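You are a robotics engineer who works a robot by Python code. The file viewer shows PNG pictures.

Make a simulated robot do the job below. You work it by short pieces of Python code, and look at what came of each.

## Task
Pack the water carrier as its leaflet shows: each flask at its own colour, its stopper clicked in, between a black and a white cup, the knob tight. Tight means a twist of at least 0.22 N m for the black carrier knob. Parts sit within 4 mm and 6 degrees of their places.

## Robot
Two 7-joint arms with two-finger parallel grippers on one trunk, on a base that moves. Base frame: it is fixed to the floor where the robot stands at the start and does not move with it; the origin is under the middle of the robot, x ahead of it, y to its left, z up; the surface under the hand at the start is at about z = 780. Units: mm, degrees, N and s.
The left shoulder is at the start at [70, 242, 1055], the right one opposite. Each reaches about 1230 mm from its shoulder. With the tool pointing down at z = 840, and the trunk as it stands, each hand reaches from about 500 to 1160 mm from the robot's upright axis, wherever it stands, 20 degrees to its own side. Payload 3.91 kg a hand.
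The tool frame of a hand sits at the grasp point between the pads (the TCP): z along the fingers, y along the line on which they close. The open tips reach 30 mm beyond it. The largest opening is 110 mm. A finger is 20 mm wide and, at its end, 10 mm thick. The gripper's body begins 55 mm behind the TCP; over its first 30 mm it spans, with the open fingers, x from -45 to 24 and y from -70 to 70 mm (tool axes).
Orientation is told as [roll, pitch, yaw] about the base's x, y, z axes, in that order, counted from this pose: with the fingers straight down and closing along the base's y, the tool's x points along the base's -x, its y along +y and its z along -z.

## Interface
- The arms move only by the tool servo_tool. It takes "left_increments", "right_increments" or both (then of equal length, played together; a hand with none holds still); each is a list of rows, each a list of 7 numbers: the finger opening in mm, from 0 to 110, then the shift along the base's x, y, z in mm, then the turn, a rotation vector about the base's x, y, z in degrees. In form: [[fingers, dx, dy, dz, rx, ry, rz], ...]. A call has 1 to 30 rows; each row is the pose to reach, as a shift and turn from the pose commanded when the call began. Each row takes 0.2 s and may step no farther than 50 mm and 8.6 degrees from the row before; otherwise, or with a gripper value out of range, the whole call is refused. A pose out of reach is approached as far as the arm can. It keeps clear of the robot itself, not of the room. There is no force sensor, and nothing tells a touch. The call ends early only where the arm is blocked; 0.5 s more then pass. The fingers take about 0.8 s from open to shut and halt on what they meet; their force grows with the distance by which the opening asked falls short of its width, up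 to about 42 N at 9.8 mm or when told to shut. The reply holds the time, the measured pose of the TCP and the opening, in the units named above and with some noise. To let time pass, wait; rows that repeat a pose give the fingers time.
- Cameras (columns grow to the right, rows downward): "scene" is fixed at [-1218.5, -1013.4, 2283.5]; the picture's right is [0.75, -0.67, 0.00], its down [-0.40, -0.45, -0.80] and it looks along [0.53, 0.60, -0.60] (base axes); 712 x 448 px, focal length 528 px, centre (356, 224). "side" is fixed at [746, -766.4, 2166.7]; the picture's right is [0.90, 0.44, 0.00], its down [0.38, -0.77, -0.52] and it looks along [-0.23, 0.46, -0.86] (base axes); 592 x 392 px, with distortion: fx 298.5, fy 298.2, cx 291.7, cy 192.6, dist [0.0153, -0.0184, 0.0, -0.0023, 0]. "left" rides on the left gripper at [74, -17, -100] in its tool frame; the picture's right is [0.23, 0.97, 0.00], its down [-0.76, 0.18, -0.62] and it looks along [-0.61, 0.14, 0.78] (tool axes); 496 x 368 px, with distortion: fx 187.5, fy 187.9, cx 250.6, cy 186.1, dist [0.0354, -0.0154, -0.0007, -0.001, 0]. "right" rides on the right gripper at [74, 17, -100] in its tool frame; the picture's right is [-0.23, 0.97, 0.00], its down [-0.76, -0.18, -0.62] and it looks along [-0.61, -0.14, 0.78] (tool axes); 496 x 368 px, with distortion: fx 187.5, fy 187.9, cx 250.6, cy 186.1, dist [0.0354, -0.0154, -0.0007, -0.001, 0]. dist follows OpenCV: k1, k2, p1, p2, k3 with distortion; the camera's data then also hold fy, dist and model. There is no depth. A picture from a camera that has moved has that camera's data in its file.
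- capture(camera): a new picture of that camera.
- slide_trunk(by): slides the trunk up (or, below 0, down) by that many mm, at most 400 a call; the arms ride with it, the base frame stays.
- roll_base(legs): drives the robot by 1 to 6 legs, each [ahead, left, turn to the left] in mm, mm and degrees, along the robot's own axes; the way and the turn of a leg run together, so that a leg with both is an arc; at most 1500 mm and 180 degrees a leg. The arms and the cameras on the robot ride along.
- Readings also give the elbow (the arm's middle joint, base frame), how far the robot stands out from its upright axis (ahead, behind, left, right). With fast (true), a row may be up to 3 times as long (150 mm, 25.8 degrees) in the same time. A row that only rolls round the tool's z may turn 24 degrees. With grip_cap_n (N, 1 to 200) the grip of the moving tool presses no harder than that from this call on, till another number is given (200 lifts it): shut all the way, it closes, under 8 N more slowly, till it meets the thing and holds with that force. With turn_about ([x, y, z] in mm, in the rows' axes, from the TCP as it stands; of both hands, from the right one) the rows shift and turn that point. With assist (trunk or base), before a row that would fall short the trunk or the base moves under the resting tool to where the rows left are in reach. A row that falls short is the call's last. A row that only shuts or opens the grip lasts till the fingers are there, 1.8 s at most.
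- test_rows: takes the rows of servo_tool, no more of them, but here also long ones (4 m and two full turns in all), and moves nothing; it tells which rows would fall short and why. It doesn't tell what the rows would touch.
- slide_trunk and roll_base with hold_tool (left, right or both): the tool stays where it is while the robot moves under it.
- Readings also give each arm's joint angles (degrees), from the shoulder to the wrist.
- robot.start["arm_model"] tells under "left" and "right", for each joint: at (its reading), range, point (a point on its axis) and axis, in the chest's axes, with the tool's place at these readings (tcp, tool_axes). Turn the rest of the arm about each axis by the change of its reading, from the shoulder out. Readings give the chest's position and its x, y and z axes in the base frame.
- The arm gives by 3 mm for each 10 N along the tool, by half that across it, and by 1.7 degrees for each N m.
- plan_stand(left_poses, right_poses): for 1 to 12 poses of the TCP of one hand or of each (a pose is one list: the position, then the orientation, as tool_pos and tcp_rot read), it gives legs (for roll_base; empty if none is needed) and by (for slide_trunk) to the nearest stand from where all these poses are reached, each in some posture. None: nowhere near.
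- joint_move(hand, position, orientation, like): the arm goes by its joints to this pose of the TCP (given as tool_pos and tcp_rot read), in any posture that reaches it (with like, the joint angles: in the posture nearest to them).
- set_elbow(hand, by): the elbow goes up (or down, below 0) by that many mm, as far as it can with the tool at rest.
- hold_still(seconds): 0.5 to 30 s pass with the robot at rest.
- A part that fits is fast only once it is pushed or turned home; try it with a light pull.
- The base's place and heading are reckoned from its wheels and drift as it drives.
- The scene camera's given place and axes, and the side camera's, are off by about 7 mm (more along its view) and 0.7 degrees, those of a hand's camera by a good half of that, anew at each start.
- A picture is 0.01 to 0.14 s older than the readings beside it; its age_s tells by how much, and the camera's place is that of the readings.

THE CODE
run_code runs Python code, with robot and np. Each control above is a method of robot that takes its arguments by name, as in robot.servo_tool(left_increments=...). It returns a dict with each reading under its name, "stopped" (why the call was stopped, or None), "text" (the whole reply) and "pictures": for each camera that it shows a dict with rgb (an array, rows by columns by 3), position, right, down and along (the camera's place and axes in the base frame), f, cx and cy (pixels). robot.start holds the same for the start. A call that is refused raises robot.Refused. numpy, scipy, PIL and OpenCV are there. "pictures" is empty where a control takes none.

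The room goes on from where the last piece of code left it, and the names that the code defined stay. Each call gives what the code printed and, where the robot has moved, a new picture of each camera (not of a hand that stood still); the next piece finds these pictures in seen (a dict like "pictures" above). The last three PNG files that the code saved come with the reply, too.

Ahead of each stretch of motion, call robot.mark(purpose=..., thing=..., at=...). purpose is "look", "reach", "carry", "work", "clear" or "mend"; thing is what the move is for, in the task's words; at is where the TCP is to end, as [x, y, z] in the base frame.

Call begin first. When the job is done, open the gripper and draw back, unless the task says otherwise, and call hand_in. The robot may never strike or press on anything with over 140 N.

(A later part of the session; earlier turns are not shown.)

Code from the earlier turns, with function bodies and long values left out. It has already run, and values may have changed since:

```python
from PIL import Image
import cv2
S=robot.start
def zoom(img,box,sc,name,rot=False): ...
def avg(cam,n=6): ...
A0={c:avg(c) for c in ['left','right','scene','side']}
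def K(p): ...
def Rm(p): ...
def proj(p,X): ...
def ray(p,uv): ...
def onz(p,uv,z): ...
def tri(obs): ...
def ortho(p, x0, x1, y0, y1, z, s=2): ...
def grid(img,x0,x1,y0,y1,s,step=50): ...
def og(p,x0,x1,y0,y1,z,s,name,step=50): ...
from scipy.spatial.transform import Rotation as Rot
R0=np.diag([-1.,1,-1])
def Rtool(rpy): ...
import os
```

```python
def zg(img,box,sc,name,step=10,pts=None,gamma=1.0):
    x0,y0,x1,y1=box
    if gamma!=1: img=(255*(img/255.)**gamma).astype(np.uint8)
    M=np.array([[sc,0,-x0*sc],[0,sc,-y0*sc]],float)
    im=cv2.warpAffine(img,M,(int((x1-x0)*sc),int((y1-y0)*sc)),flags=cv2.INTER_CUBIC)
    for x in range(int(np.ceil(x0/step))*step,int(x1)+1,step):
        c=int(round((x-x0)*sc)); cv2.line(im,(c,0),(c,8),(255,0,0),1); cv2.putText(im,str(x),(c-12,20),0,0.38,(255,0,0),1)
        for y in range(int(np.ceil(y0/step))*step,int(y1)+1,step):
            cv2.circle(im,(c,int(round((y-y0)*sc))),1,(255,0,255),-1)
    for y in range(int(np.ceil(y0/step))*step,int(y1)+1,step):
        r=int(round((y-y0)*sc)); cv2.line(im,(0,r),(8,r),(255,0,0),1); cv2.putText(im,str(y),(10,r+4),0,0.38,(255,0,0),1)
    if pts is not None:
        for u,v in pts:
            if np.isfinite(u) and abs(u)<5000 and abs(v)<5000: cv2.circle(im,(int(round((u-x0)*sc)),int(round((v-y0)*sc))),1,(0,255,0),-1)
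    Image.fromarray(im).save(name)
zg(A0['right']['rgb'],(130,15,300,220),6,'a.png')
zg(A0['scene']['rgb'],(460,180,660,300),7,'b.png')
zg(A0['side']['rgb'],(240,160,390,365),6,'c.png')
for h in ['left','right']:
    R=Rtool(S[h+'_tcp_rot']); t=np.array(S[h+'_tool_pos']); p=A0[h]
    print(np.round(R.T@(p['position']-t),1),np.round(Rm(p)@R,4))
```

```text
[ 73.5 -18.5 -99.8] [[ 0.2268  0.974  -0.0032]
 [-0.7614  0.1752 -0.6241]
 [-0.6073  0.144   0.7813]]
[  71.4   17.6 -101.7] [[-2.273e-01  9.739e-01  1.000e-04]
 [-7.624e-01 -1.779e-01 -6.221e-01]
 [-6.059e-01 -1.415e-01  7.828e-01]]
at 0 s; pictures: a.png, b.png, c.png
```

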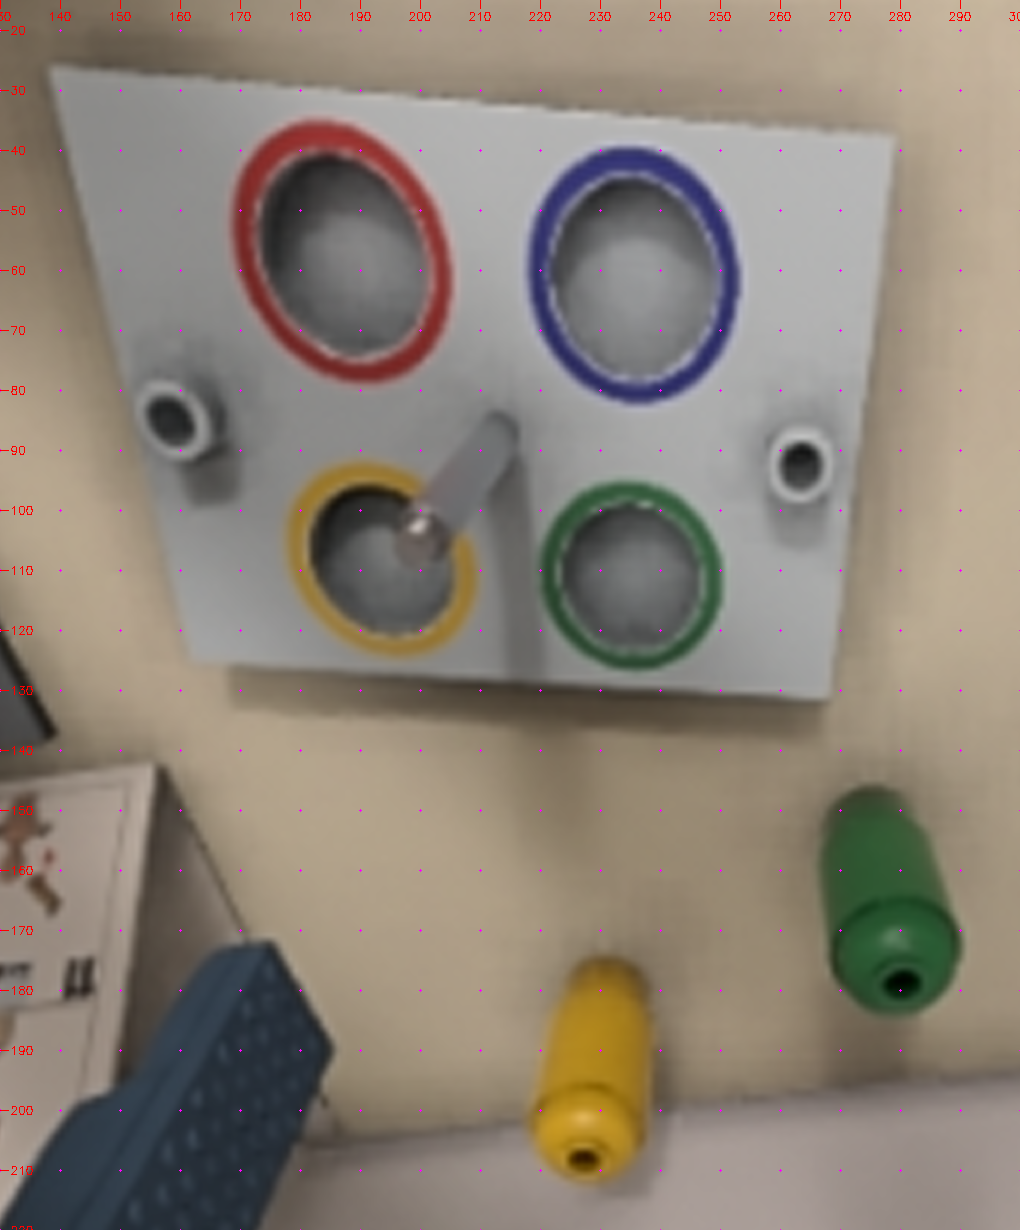

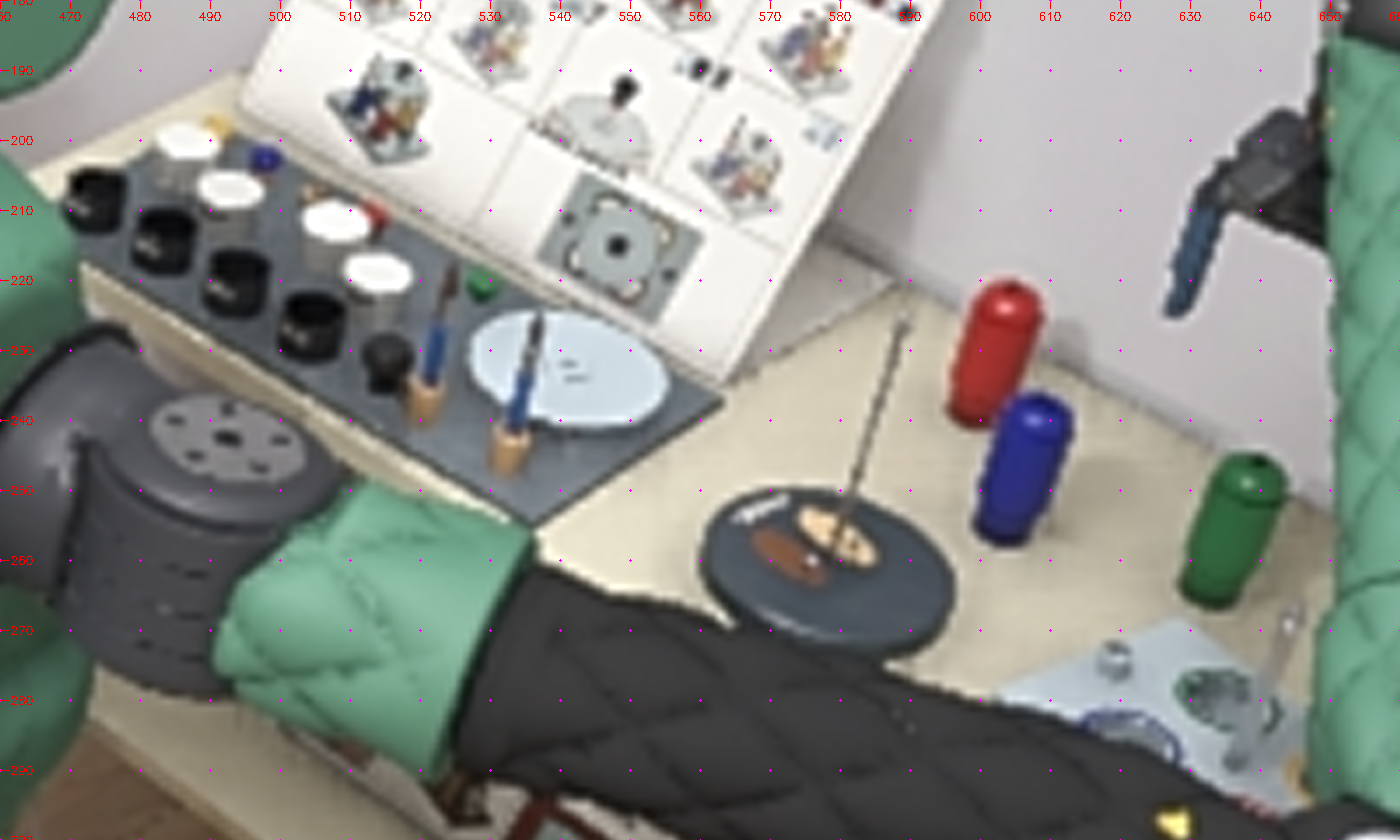

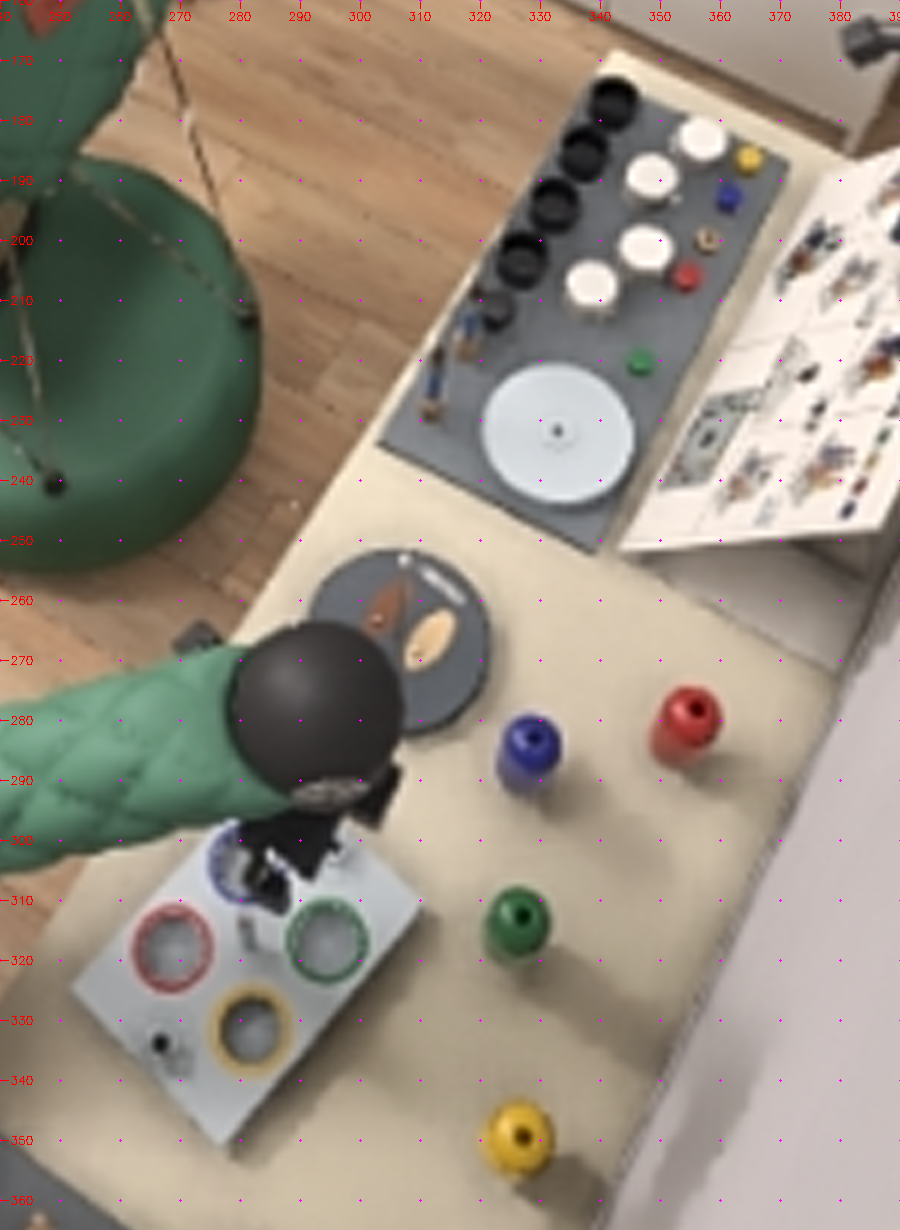

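```python
from scipy.optimize import least_squares
obs={
'gm':{'right':(280.3,178.7),'side':(327,312.7),'scene':(639.3,245.7)},
'ym':{'right':(227.3,208),'side':(327.2,349.3)},
'bm':{'right':(344.7,149),'side':(329.2,282.8),'scene':(608.7,237)},
'rm':{'side':(356,278.2),'scene':(604.3,220.9)},
'post':{'right':(200.5,104.5),'scene':(644.8,266.5)},
'c_nr':{'right':(138.3,26),'side':(252,324.3)},
'c_fr':{'right':(161.7,125),'side':(276.7,351)},
'c_fl':{'right':(268.3,131.7),'side':(310.3,311),'scene':(628,268.3)},
'rod':{'right':(465.5,57),'side':(307.3,253.3),'scene':(589,225.3)},
't_fr':{'right':(425.5,97.5),'side':(339,252.5),'scene':(563.4,237.3)},
't_nr':{'side':(303,233.7),'scene':(536.3,255)},
'w1':{'side':(357.2,183.3),'scene':(486.8,200)},
'w2':{'side':(348.5,189.2),'scene':(493,207)},
'w3':{'side':(347.7,201.2),'scene':(508,211.4)},
'w4':{'side':(338.7,207.3),'scene':(514,219)},
'plate':{'side':(333,231.7),'scene':(541.3,232.3)},
'knob':{'side':(322.8,211),'scene':(515.4,230.4)},
'k1':{'side':(342.3,176.7),'scene':(473.8,206.3)},
'k4':{'side':(327,202.7),'scene':(504.5,224)},
'br1':{'side':(319.7,208),'scene':(524.6,217.5)},
'br2':{'side':(313,218),'scene':(537,224.5)},
'sg':{'side':(346.6,220.3),'scene':(528.7,219.8)},
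'sb':{'side':(361.4,192.7),'scene':(497.8,202)},
}
def adj(p,d):
    q=dict(p); R=Rot.from_rotvec(np.radians(d[3:6])).as_matrix()
    q['position']=p['position']+d[:3]
    for a in ('right','down','along'): q[a]=R@p[a]
    return q
names=list(obs); cams=['right','side','scene']
X0=np.array([tri([(A0[c],uv) for c,uv in obs[n].items()])[0] for n in names])
def res(x):
    C={c:adj(A0[c],x[6*i:6*i+6]) for i,c in enumerate(cams)}
    X=x[18:].reshape(-1,3); r=[]
    for n,Xi in zip(names,X):
        for c,uv in obs[n].items(): r+=list((proj(C[c],Xi)[0]-uv)/0.4)
    r+=list(x[0:3]/2.5)+list(x[3:6]/0.25)+list(x[6:9]/5)+list(x[9:12]/0.45)+list(x[12:15]/5)+list(x[15:18]/0.45)
    g=lambda n:X[names.index(n)]
    for grp in (['gm','ym','bm','rm'],['c_nr','c_fr','c_fl'],['w1','w2','w3','w4'],['t_fr','t_nr']):
        for n in grp[1:]: r.append((g(n)[2]-g(grp[0])[2])/0.5)
    return np.array(r)
so=least_squares(res,np.r_[np.zeros(18),X0.ravel()])
print(np.round(so.x[:18].reshape(3,6),2),np.sqrt(np.mean(so.fun**2)))
for n,Xi in zip(names,so.x[18:].reshape(-1,3)): print(n,np.round(Xi,1))
dSide=so.x[6:12]; dScene=so.x[12:18]
```

```text
[[-1.07 -0.3  -0.87  0.15 -0.    0.09]
 [ 2.52  0.45  5.93 -0.18 -0.12 -0.21]
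 [ 1.78  0.74 -2.45  0.38  0.18 -0.1 ]] 0.49815234518609697
gm [ 787.1 -520.   891.4]
ym [ 838.3 -640.6  891.5]
bm [ 750.4 -406.9  891.4]
rm [ 845.5 -337.   891.4]
post [ 621.7 -603.9  929.9]
c_nr [ 524.6 -685.1  812.8]
c_fr [ 664.3 -727.3  812.9]
c_fl [ 723.9 -527.1  812.7]
rod [ 623.7 -359.7  991.5]
t_fr [ 737.1 -224.8  790.6]
t_nr [ 540.5 -211.8  790.6]
w1 [683.8 166.8 825.6]
w2 [655.8 110.2 825.6]
w3 [677.8  39.9 825.6]
w4 [648.6 -14.3 825.6]
plate [ 672.4 -146.8  810.9]
knob [583.6 -67.6 822. ]
k1 [596.4 176.6 821.7]
k4 [583.8 -10.2 823.6]
br1 [ 574.9 -104.   915.6]
br2 [ 568.3 -169.2  917.8]
sg [710.5 -56.5 811.8]
sb [723.8 128.9 813.5]
at 0 s; pictures: none, as the robot has not moved
```

```python
from scipy.interpolate import CubicSpline, PchipInterpolator
cmd={h:{'p':np.array(S[h+'_tool_pos'],float),'R':Rtool(S[h+'_tcp_rot']),'g':110.} for h in ('left','right')}
LOG=[]   # (tag, reading pos, reading R, picture)
def Ry(yaw,pitch=0,roll=0):
    # pitch>0: hand leans toward its camera side... (tip points away from camera side)
    return Rot.from_euler('z',yaw,degrees=True).as_matrix()@Rot.from_euler('y',-pitch,degrees=True).as_matrix()@Rot.from_euler('x',roll,degrees=True).as_matrix()@R0
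def plan(h,vias,vmax=44,wmax=7.5,ease=True,nmin=1):
    # vias: list of (pos,R or None,grip or None); smooth path through them
    c=cmd[h]; Ps=[c['p']];Rs=[c['R']];Gs=[c['g']]
    for v in vias:
        Ps.append(np.array(v[0],float)); Rs.append(Rs[-1] if len(v)<2 or v[1] is None else v[1]); Gs.append(Gs[-1] if len(v)<3 or v[2] is None else float(v[2]))
    Ps=np.array(Ps)
    rv=[np.zeros(3)]
    for R in Rs[1:]:
        w=Rot.from_matrix(R@c['R'].T).as_rotvec()
        n=np.linalg.norm(w)
        if n>1e-6:
            w2=w-2*np.pi*w/n
            if np.linalg.norm(w2-np.radians(rv[-1]))<np.linalg.norm(w-np.radians(rv[-1])): w=w2
        rv.append(np.degrees(w))
    rv=np.array(rv)
    d=np.maximum(np.maximum(np.linalg.norm(np.diff(Ps,axis=0),axis=1)/vmax,np.linalg.norm(np.diff(rv,axis=0),axis=1)/wmax),1e-3)
    s=np.r_[0,np.cumsum(d)]
    Y=np.c_[Gs,Ps-c['p'],rv]
    f=PchipInterpolator(s,Y)
    u=np.linspace(0,s[-1],2001); Z=f(u)
    dl=np.maximum(np.maximum(np.linalg.norm(np.diff(Z[:,1:4],axis=0),axis=1)/vmax,np.linalg.norm(np.diff(Z[:,4:],axis=0),axis=1)/wmax),1e-9)
    L=np.r_[0,np.cumsum(dl)]; T=L[-1]
    if ease:
        ta=min(2.0,T); n=max(nmin,int(np.ceil(T+ta))); t=np.arange(1,n+1)/n*(T+ta)
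        l=np.where(t<ta,t*t/(2*ta),np.where(t>T,T-(T+ta-t)**2/(2*ta),t-ta/2))
    else:
        n=max(nmin,int(np.ceil(T))); l=np.arange(1,n+1)/n*T
    rows=f(np.interp(l,L,u)); rows[-1]=Y[-1]; rows[:,0]=np.clip(rows[:,0],0,110)
    return rows,Ps[-1],Rs[-1],Gs[-1]
last={}
def note_reply(r,h,tag):
    last['r']=r
    pos=np.array(r[h+'_tool_pos']); R=Rtool(r[h+'_tcp_rot'])
    e=np.degrees(Rot.from_matrix(R@cmd[h]['R'].T).as_rotvec())
    print(tag,'t',r['clock'],'pos',pos,'err',np.round(pos-cmd[h]['p'],1),'rot',r[h+'_tcp_rot'],'rerr',np.round(e,1),'w',r[h+'_gripper_width'],'J',r[h+'_joint angles'],'STOP:' if r['stopped'] else '',r['stopped'] or '')
    last[h]=(pos,R,r[h+'_gripper_width'])
def go(h,vias,tag='',test=False,cap=None,**kw):
    rows,p,R,g=plan(h,vias,**kw)
    assert len(rows)<=30,len(rows)
    if test:
        r=robot.test_rows(**{h+'_increments':rows.tolist()}); print(len(rows),r['text']); return r
    a={h+'_increments':np.round(rows,3).tolist()}
    if cap is not None: a['grip_cap_n']=cap
    r=robot.servo_tool(**a)
    cmd[h].update(p=p,R=R,g=g)
    note_reply(r,h,tag)
    if r['stopped']:
        print(r['text']); raise RuntimeError('stopped')
    return r
V={}
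def snap(tag,h='right',n=4):
    q=avg(h,n); q['tcp'],q['R'],q['w']=last[h]; q['cp']=cmd[h]['p'].copy(); q['cR']=cmd[h]['R'].copy(); q['hand']=h; V[tag]=q; return q
for h in ('left','right'):
    q=A0[h]; q['tcp']=np.array(S[h+'_tool_pos']); q['R']=Rtool(S[h+'_tcp_rot']); q['w']=110.; q['cp']=cmd[h]['p'].copy(); q['cR']=cmd[h]['R'].copy(); q['hand']=h
V['s0']=A0['right']
go('right',[((580,-330,1060),Ry(0),100),((570,-20,960),Ry(0),70)],test=True)
robot.mark(purpose='reach',thing='black cup',at=[584,-10,842])
r=go('right',[((575,-350,1062),Ry(0),100)],'v1')
print(r['text'],r['pictures'].keys())
q=snap('v1'); print(np.round(q['R'].T@(q['position']-q['tcp']),1),np.round(Rm(q)@q['R'],4))
zoom(q['rgb'],(0,0,496,240),3,'a.png',True)
```

```text
15 every row is in reach
v1 t 2.6 pos [ 574.8 -349.8 1063.7] err [-0.2  0.2  1.7] rot [-0.1, -0.2, 0.1] rerr [-0.1 -0.2  0.1] w 100.1 J [91.7, 68.2, -65.8, 125.5, -74.6, 110.3, -119.9]  
clock: 2.6
left_tool_pos: [847.2, 58.1, 1077.9]
left_tcp_rot: [0.0, 0.1, 0.0]
left_gripper_width: 109.9
left_joint angles: [88.8, 23.9, -63.4, 84.9, 85.9, -115.6, 59.8]
left_elbow: [576.1, 430.7, 1056.7]
right_tool_pos: [574.8, -349.8, 1063.7]
right_tcp_rot: [-0.1, -0.2, 0.1]
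right_gripper_width: 100.1
right_joint angles: [91.7, 68.2, -65.8, 125.5, -74.6, 110.3, -119.9]
right_elbow: [302.3, -732.2, 1078.4]
right joints allow a turn about the tool's z of: [290.0, -50.0]
trunk travel left (down, up): [-500.0, 440.0]
robot x, y, heading: [-0.5, 2.0, -0.5]
stands out: [912.0, 270.0, 526.0, 825.0]
chest position: [9.8, -2.9, 1054.1]
chest axes: [[1.0, 0.0001, -0.0095], [0.0, 1.0, 0.0025], [0.0095, -0.0025, 1.0]] dict_keys([])
[  72.9   18.7 -101.4] [[-0.2298  0.9732  0.003 ]
 [-0.7631 -0.1783 -0.6213]
 [-0.604  -0.1451  0.7836]]
at 3 s; pictures: scene, right, side, a.png
```

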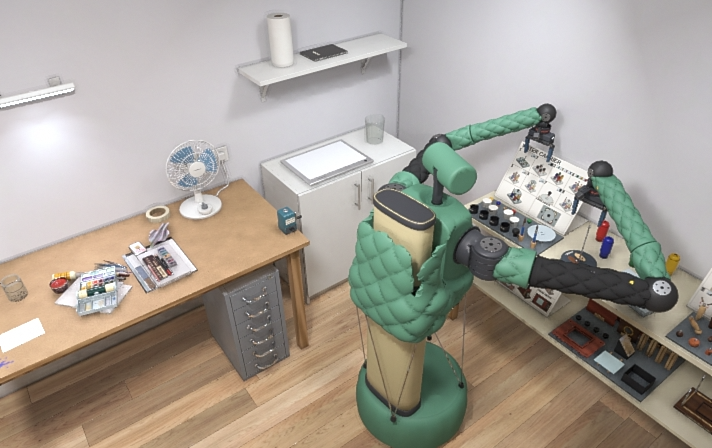

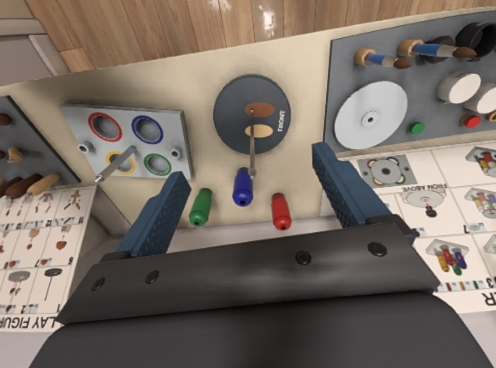

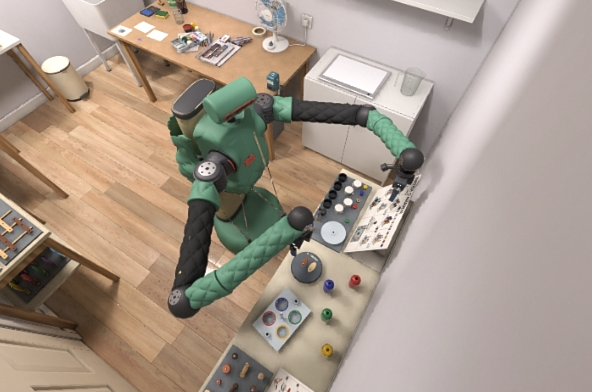

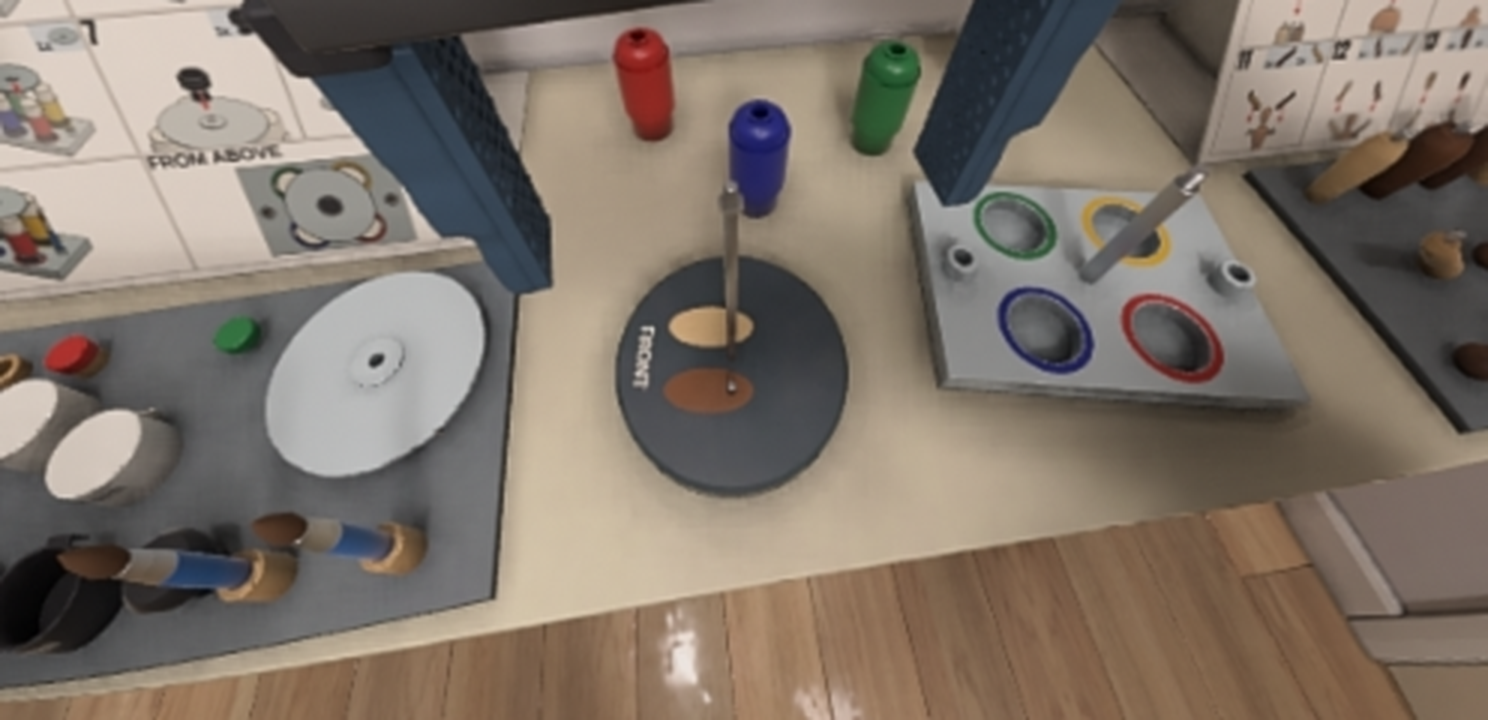

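```python
r=go('right',[((572,-150,1020),Ry(-8),80),((572,5,950),Ry(-20),66)],'v2')
q=snap('v2'); print(np.round(q['R'].T@(q['position']-q['tcp']),1),np.round(Rm(q)@q['R'],4))
im=(255*(q['rgb']/255.)**0.7).astype(np.uint8)
zoom(im,(0,0,496,240),3,'a.png',True)
og(dict(q,rgb=im),520,780,-230,240,823,3,'b.png')
```

```text
v2 t 5.7 pos [575.3   7.9 953.4] err [3.3 2.9 3.4] rot [0.1, 0.0, -20.0] rerr [ 0.1 -0.  -0. ] w 65.9 J [92.0, 30.7, -80.6, 123.3, -83.4, 97.6, -66.9]  
[  72.7   17.4 -101.4] [[-2.256e-01  9.742e-01  5.000e-04]
 [-7.628e-01 -1.762e-01 -6.221e-01]
 [-6.060e-01 -1.407e-01  7.830e-01]]
at 6 s; pictures: scene, right, side, a.png, b.png
```

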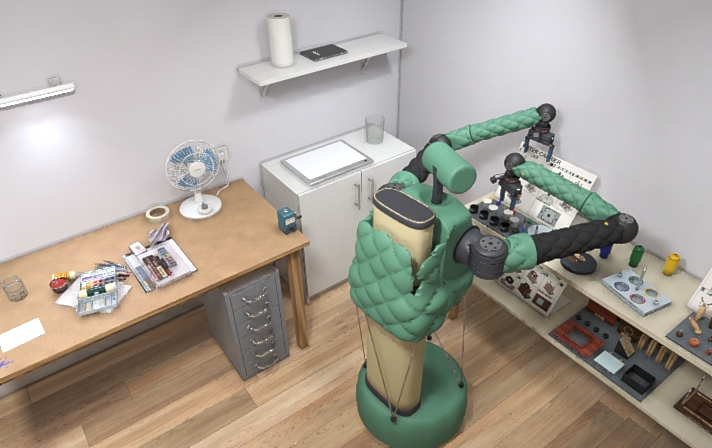

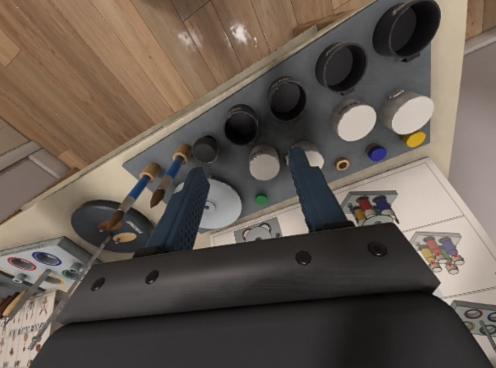

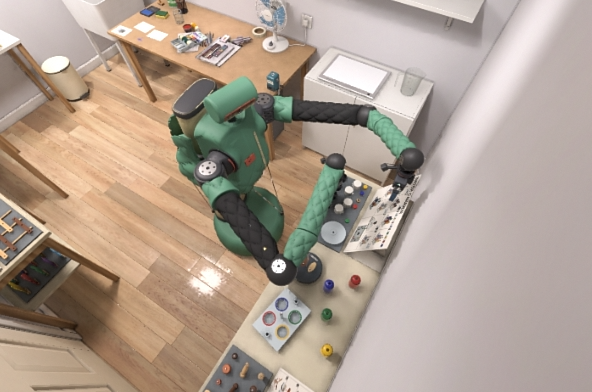

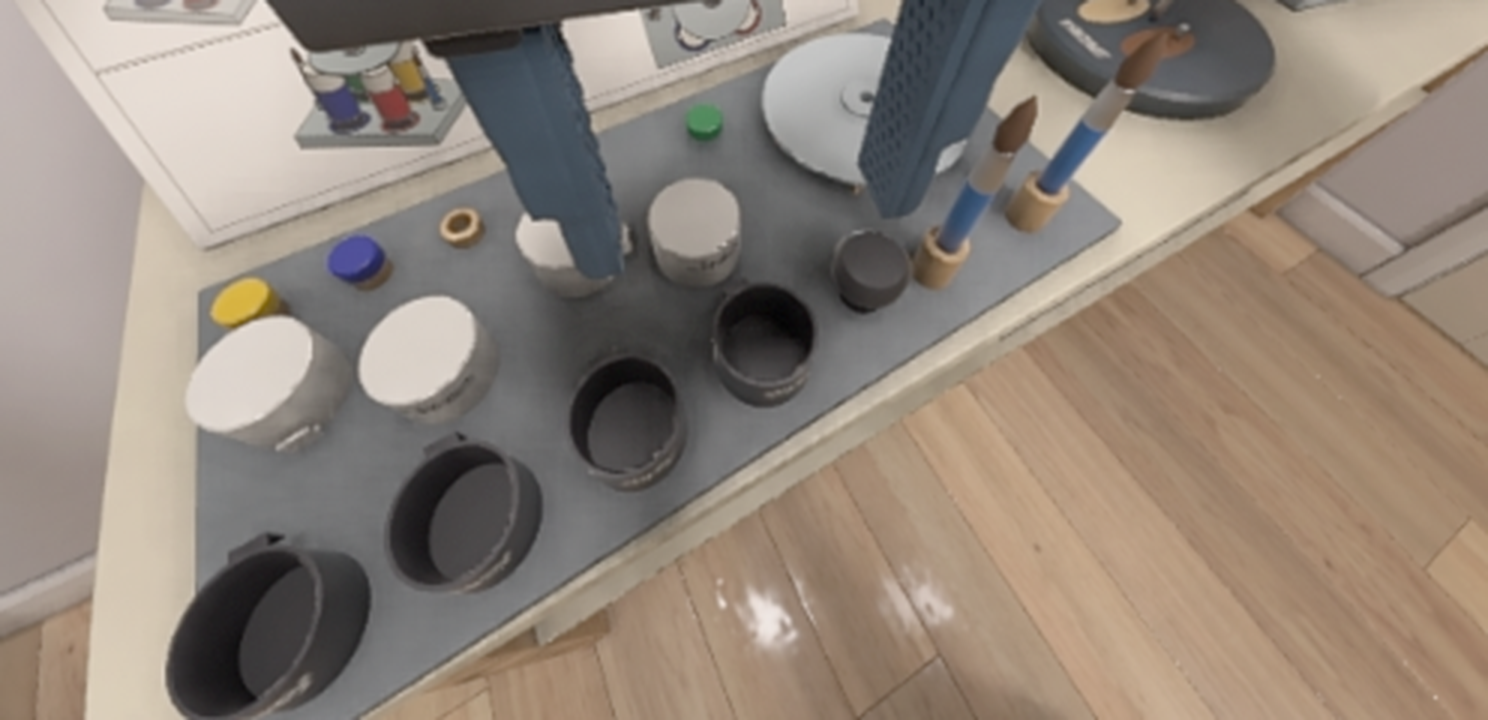

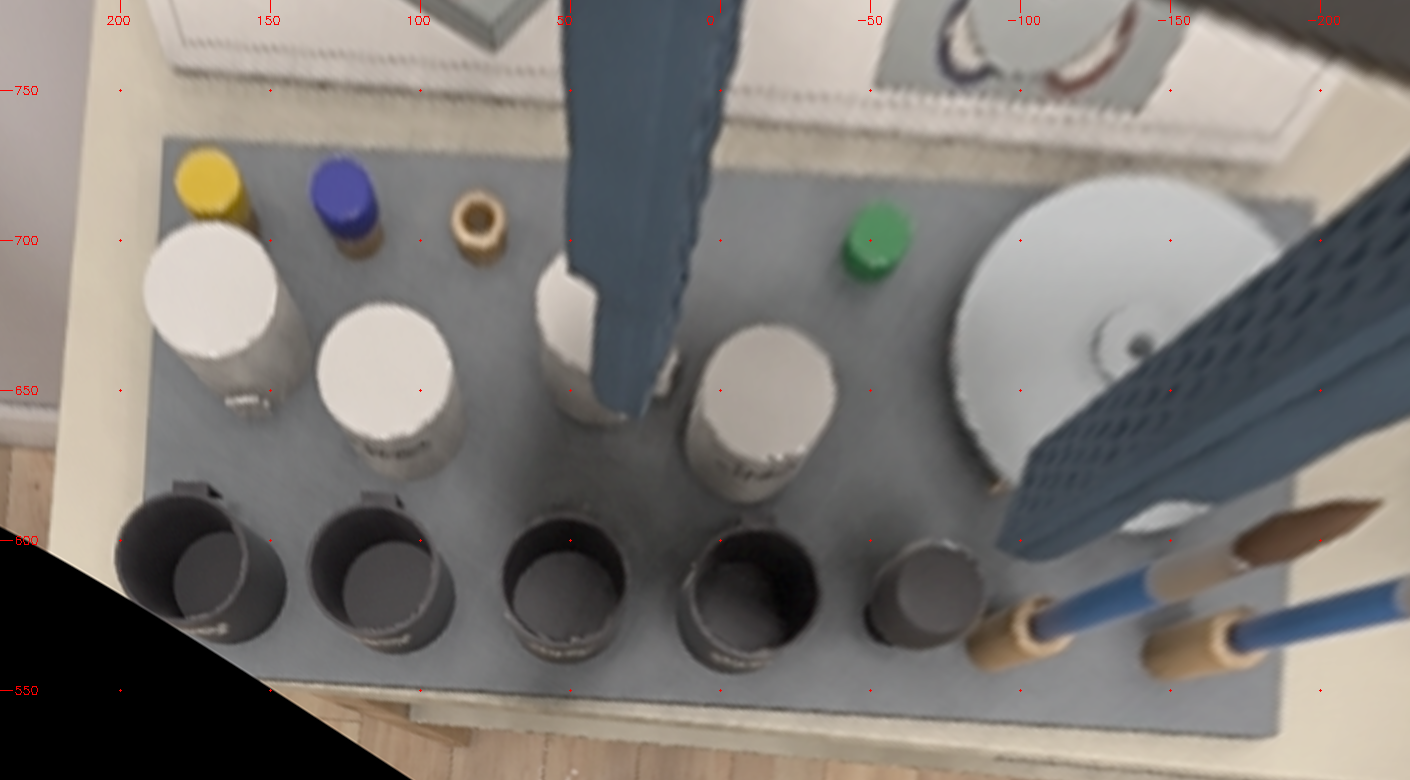

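```python
r=robot.test_rows(right_increments=[[66,0,0,0,0,0,0]]); print(r['text'])
print(last['r']['text'])
print(seen['right']['position'],V['v2']['position'])
zg(V['v2']['rgb'],(120,0,450,230),4.5,'a.png',gamma=0.7)
zg(V['v1']['rgb'],(50,60,300,235),6,'b.png',gamma=0.8)
zg(V['v1']['rgb'],(300,0,496,200),6,'c.png',gamma=0.8)
```

```text
every row is in reach
clock: 5.7
left_tool_pos: [846.4, 58.4, 1077.4]
left_tcp_rot: [0.0, 0.1, 0.0]
left_gripper_width: 109.9
left_joint angles: [88.8, 23.8, -63.5, 85.1, 85.9, -115.7, 60.0]
left_elbow: [577.8, 430.6, 1061.7]
right_tool_pos: [575.3, 7.9, 953.4]
right_tcp_rot: [0.1, 0.0, -20.0]
right_gripper_width: 65.9
right_joint angles: [92.0, 30.7, -80.6, 123.3, -83.4, 97.6, -66.9]
right_elbow: [552.7, -484.5, 1078.6]
right joints allow a turn about the tool's z of: [240.0, -100.0]
trunk travel left (down, up): [-500.0, 440.0]
robot x, y, heading: [-0.5, 2.0, -0.5]
stands out: [912.0, 270.0, 528.0, 569.0]
chest position: [12.1, -0.1, 1055.2]
chest axes: [[0.9999, 0.0002, -0.0109], [-0.0002, 1.0, 0.0], [0.0109, 0.0, 0.9999]]
[ 512.9   48.9 1054.8] [ 512.9   48.9 1054.8]
at 6 s; pictures: scene, side, a.png, b.png, c.png
```

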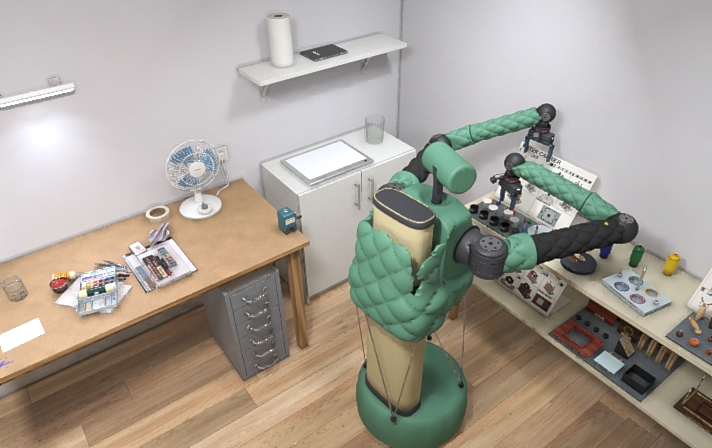

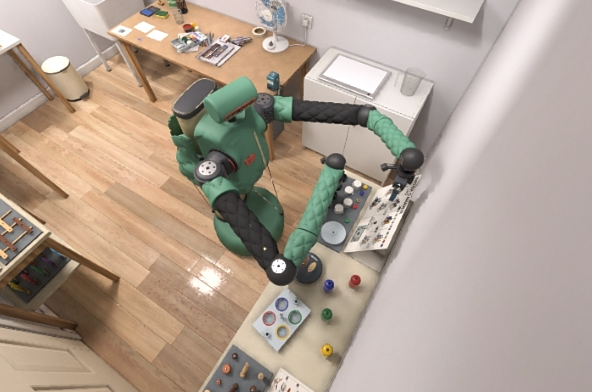

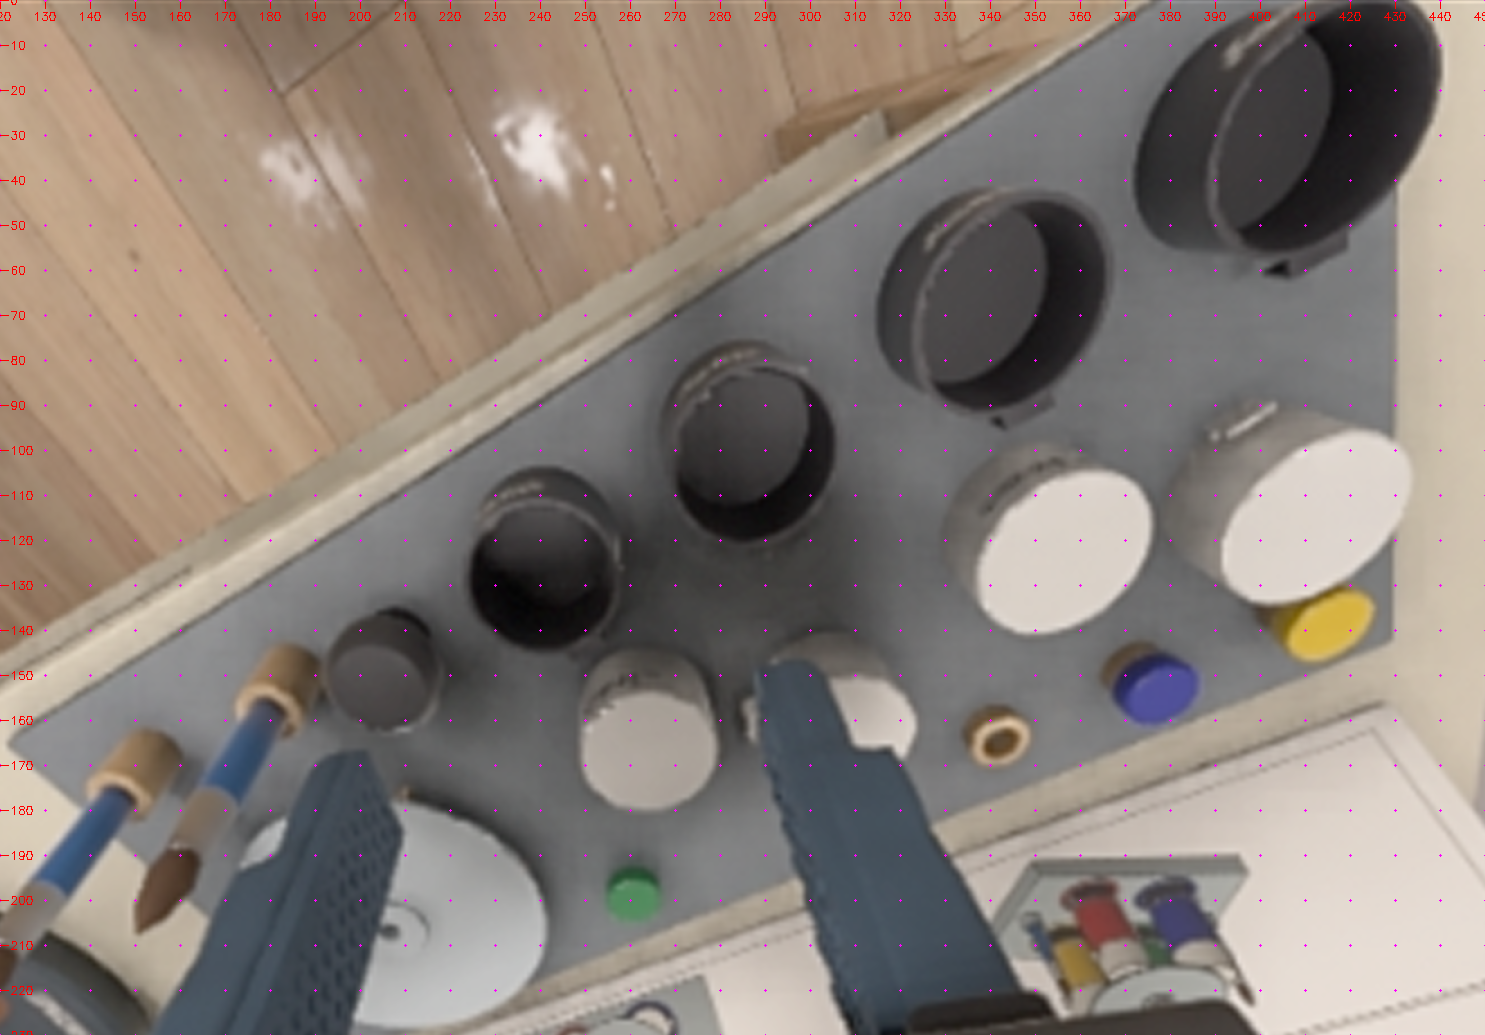

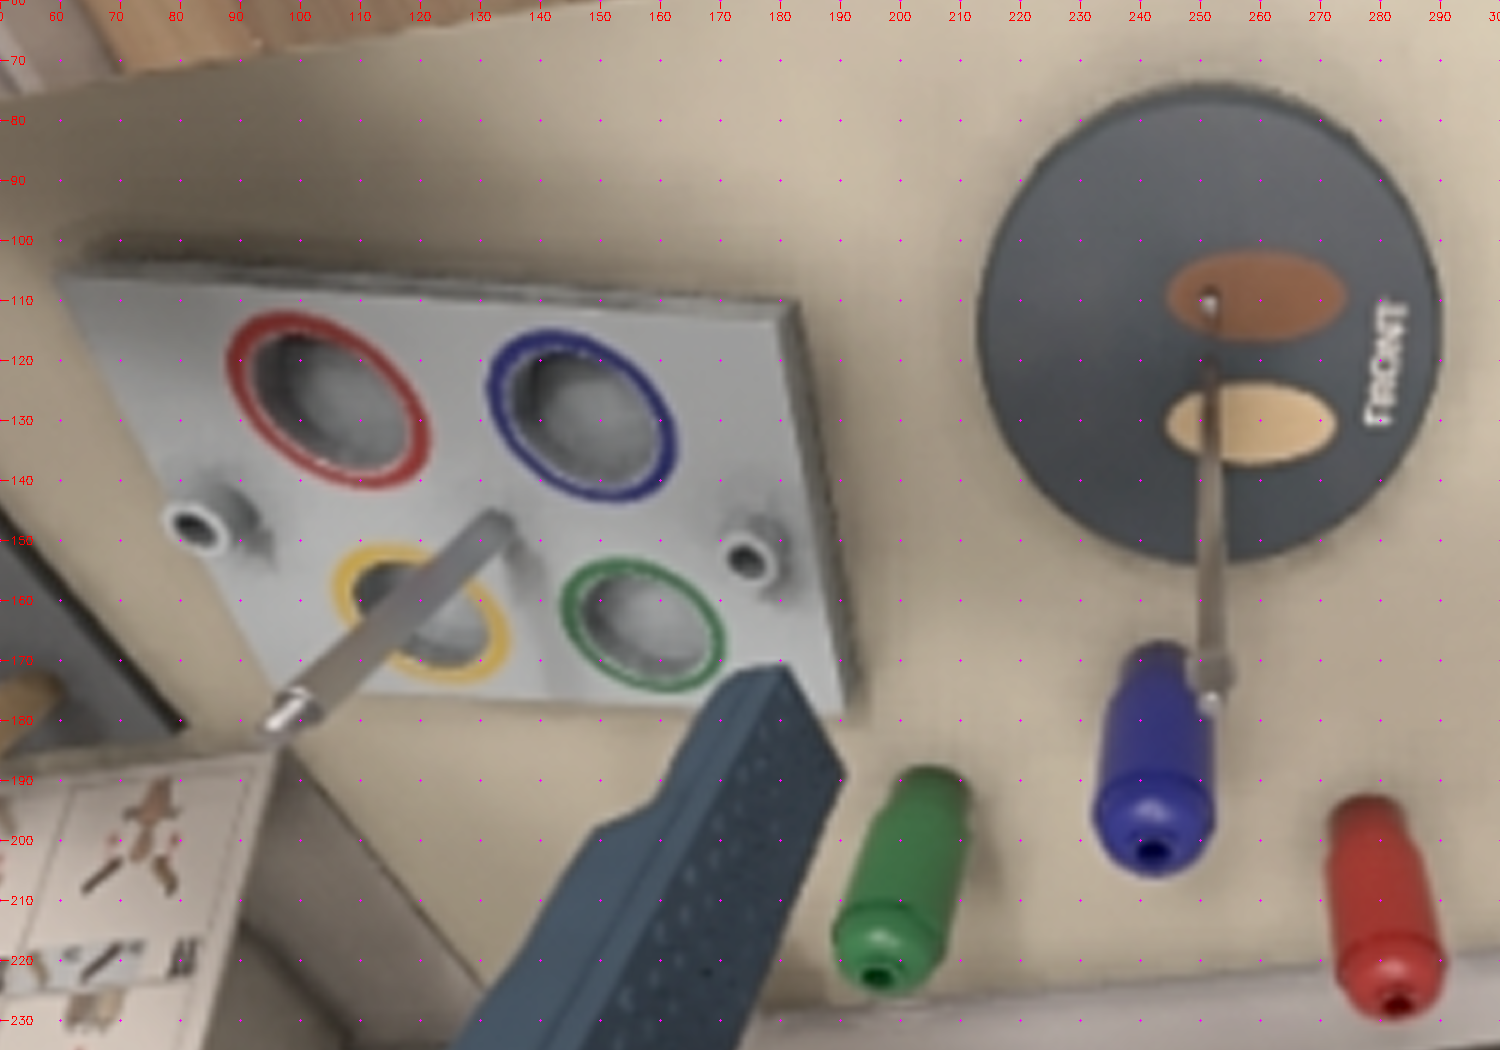

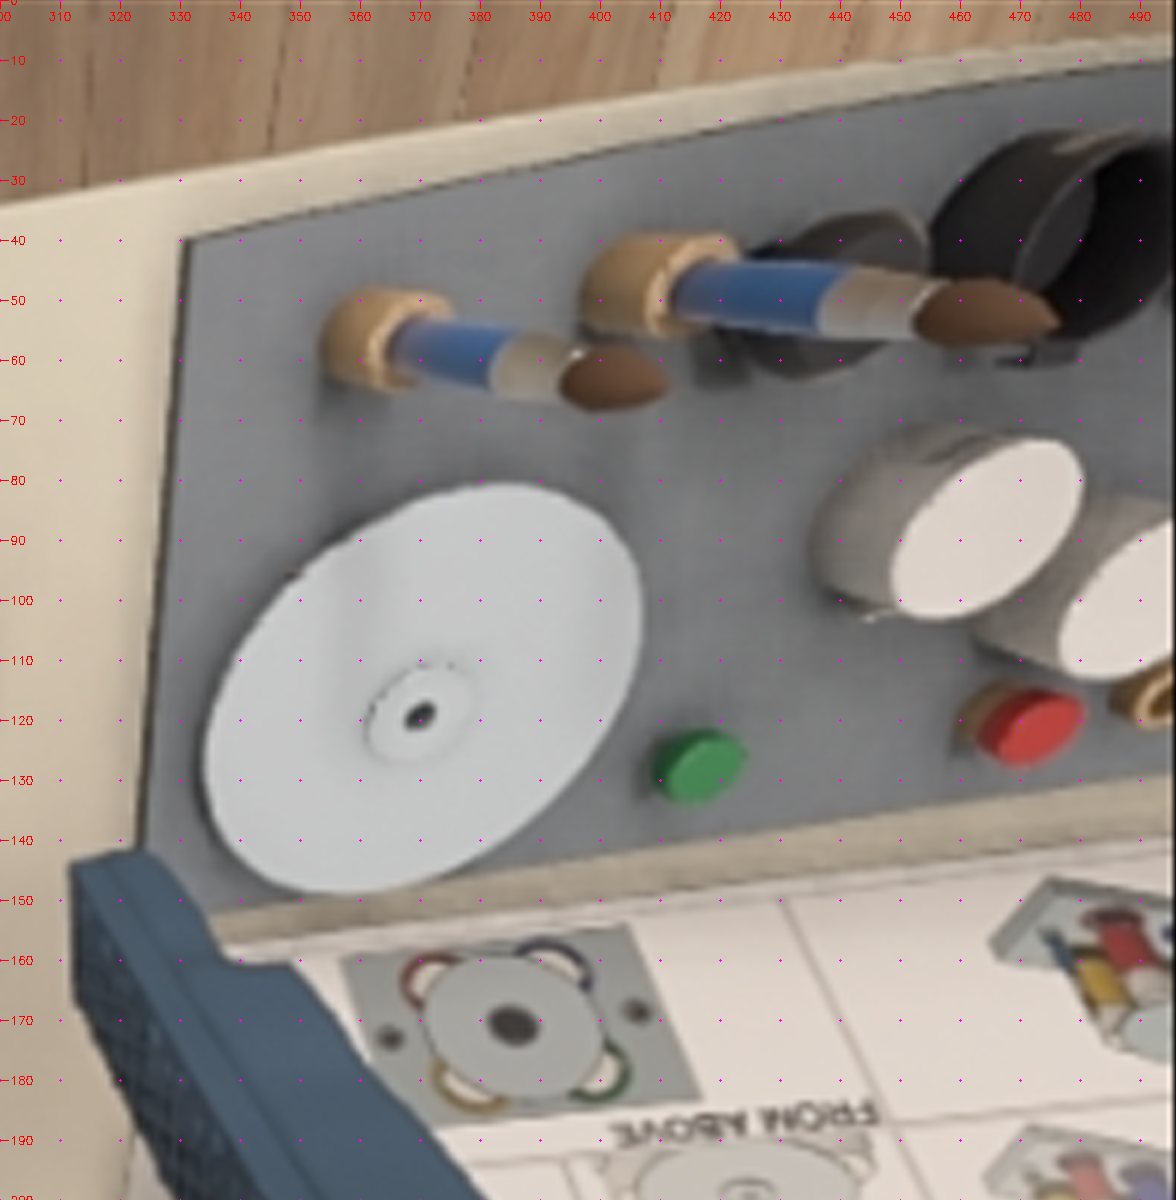

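```python
from scipy.ndimage import map_coordinates, gaussian_filter1d
pl=robot.capture(camera='left')['pictures']['left']; r=last['r']
R=Rtool(r['left_tcp_rot']); print('left',np.round(R.T@(pl['position']-np.array(r['left_tool_pos'])),1),np.round(Rm(pl)@R,4))
def circ(c,r,ang,R=None):
    a=np.radians(ang); P=np.c_[r*np.cos(a),r*np.sin(a),np.zeros(len(a))]
    if R is not None: P=P@R.T
    return P+np.array(c,float)
def chan(p,kind):
    im=p['rgb'].astype(np.float32)
    if kind=='lum': return im.mean(2)
    if kind=='sat': return im.max(2)-im.min(2)
    if kind=='rgb': return im
def edges(p,uv,nrm,w=2.5,kind='lum',pol=0,thr=4):
    I=chan(p,kind); t=np.arange(-w-1,w+1.01,0.2); out=[];idx=[]
    for i,(u,n) in enumerate(zip(uv,nrm)):
        if not(2<u[0]<I.shape[1]-3 and 2<u[1]<I.shape[0]-3): continue
        pts=u[None]+t[:,None]*n[None]; tg=np.array([-n[1],n[0]])
        def samp(J): return np.mean([map_coordinates(J,[pts[:,1]+k*tg[1],pts[:,0]+k*tg[0]],order=1,mode='nearest') for k in(-0.7,0,0.7)],0)
        if I.ndim==3: g=np.sqrt(sum(gaussian_filter1d(samp(I[...,k]),2.5,order=1)**2 for k in range(3))/3)/0.2
        else:
            g=gaussian_filter1d(samp(I),2.5,order=1)/0.2; g=np.abs(g) if pol==0 else g*pol
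        j=5+np.argmax(g[5:-5])
        if g[j]<thr or j<=5 or j>=len(t)-6: continue
        dj=0.5*(g[j-1]-g[j+1])/(g[j-1]-2*g[j]+g[j+1]-1e-9)
        out.append(u+(t[j]+0.2*dj)*n); idx.append(i)
    return np.array(out).reshape(-1,2),np.array(idx,int)
def cedges(p,c,r,ang=None,R=None,mask=None,**kw):
    if ang is None: ang=np.arange(0,360,6.)
    uv=proj(p,circ(c,r,ang,R)); tg=proj(p,circ(c,r,ang+0.5,R))-uv; tg/=np.linalg.norm(tg,axis=1,keepdims=True)
    n=np.c_[tg[:,1],-tg[:,0]]; o=proj(p,circ(c,r+0.5,ang,R))-uv; n*=np.sign((n*o).sum(1))[:,None]
    if mask is not None:
        k=np.array([mask(u) for u in uv]); uv=uv[k]; n=n[k]
    return edges(p,uv,n,**kw)[0]
def cres(p,e,c,r,R=None):
    # pixel distance of edge points e from the projected circle
    nz=np.array([0,0,1.]) if R is None else R[:,2]
    v=ray(p,e); t=((np.array(c)-p['position'])@nz)/(v@nz); X=p['position']+v*t[:,None]-c
    d=np.linalg.norm(X,axis=1,keepdims=True); U=X/d; Q=c+U*r
    q=proj(p,Q); tg=proj(p,Q+0.1*np.cross(nz,U))-q; tg/=np.linalg.norm(tg,axis=1,keepdims=True)
    return (e-q)[:,0]*tg[:,1]-(e-q)[:,1]*tg[:,0]
def fitc(p,c,r,fixr=False,ws=(4,2.5,1.5),**kw):
    c=np.array(c,float)
    for w in ws:
        e=cedges(p,c,r,w=w,**kw)
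        if len(e)<5: return c,r,e,9
        f=lambda x:cres(p,e,np.r_[x[:2],c[2]],r if fixr else x[2],kw.get('R'))
        s=least_squares(f,np.r_[c[:2],r],loss='soft_l1',f_scale=0.3); c=np.r_[s.x[:2],c[2]]; r=r if fixr else s.x[2]
    k=np.abs(s.fun)<0.7
    return c,r,e[k],np.sqrt(np.mean(s.fun[k]**2))
CE={}  # (name,view)->edge points
def fc(name,view,uv,z,r,**kw):
    p=V[view]; c=onz(p,uv,z)[0]; c,r,e,s=fitc(p,c,r,**kw); CE[name,view]=e
    print(name,view,np.round(c,1),round(r,2),len(e),round(s,2))
for n,a,b in (('ringR',(187,57),(104.5,126.5)),('ringB',(235.5,61),(147,129.3)),('ringY',(193.5,108),(120,162)),('ringG',(235.3,111),(157,164))):
    fc(n,'s0',a,812,28.5,kind='sat',pol=-1); fc(n,'v1',b,812,28.5,kind='sat',pol=-1)
fc('plate','v1',(370,119),811,62,pol=-1); fc('plate','v2',(206.5,207),811,62,pol=-1,mask=lambda u:u[0]>212)
fc('w4','v1',(464.5,88.5),825,22,pol=-1); fc('w4','v2',(264,167),825,22,pol=-1)
fc('w2','v2',(356,123),825,22,pol=-1); fc('w1','v2',(412,115.5),825,22,pol=-1)
fc('stand','v1',(251.5,117),798,74,pol=1); fc('stand','s0',(364,45),798,74,pol=1)
for v in ('s0','v1','v2'):
    pts=np.vstack([e for (n,w),e in CE.items() if w==v])
    zg(V[v]['rgb'],(50,0,496,235),3.3,{'s0':'a','v1':'b','v2':'c'}[v]+'.png',step=50,pts=pts)
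```

```text
left [ 70.7 -17.1 -99.8] [[ 0.2287  0.9735 -0.0013]
 [-0.7626  0.1784 -0.6216]
 [-0.605   0.1431  0.7833]]
ringR s0 [ 577.2 -633.8  812. ] 28.54 60 0.1
ringR v1 [ 574.7 -634.4  812. ] 28.97 60 0.23
ringB s0 [ 599.3 -559.5  812. ] 28.48 60 0.07
ringB v1 [ 596.8 -559.7  812. ] 28.88 60 0.18
ringY s0 [ 651.7 -656.1  812. ] 28.88 56 0.1
ringY v1 [ 649.4 -657.   812. ] 29.31 55 0.25
ringG s0 [ 673.6 -581.6  812. ] 28.71 60 0.08
ringG v1 [ 671.3 -582.1  812. ] 29.19 60 0.19
plate v1 [ 670.7 -146.7  811. ] 61.59 60 0.16
plate v2 [ 669.2 -147.9  811. ] 63.27 27 0.16
w4 v1 [648.3 -11.7 825. ] 22.01 60 0.13
w4 v2 [647.8 -15.3 825. ] 22.11 58 0.24
w2 v2 [655.  111.5 825. ] 22.15 60 0.11
w1 v2 [682.1 169.  825. ] 22.1 60 0.18
stand v1 [ 626.  -359.9  798. ] 75.31 57 0.29
stand s0 [ 626.6 -359.1  798. ] 76.25 37 0.3
at 6 s; pictures: a.png, b.png, c.png
```

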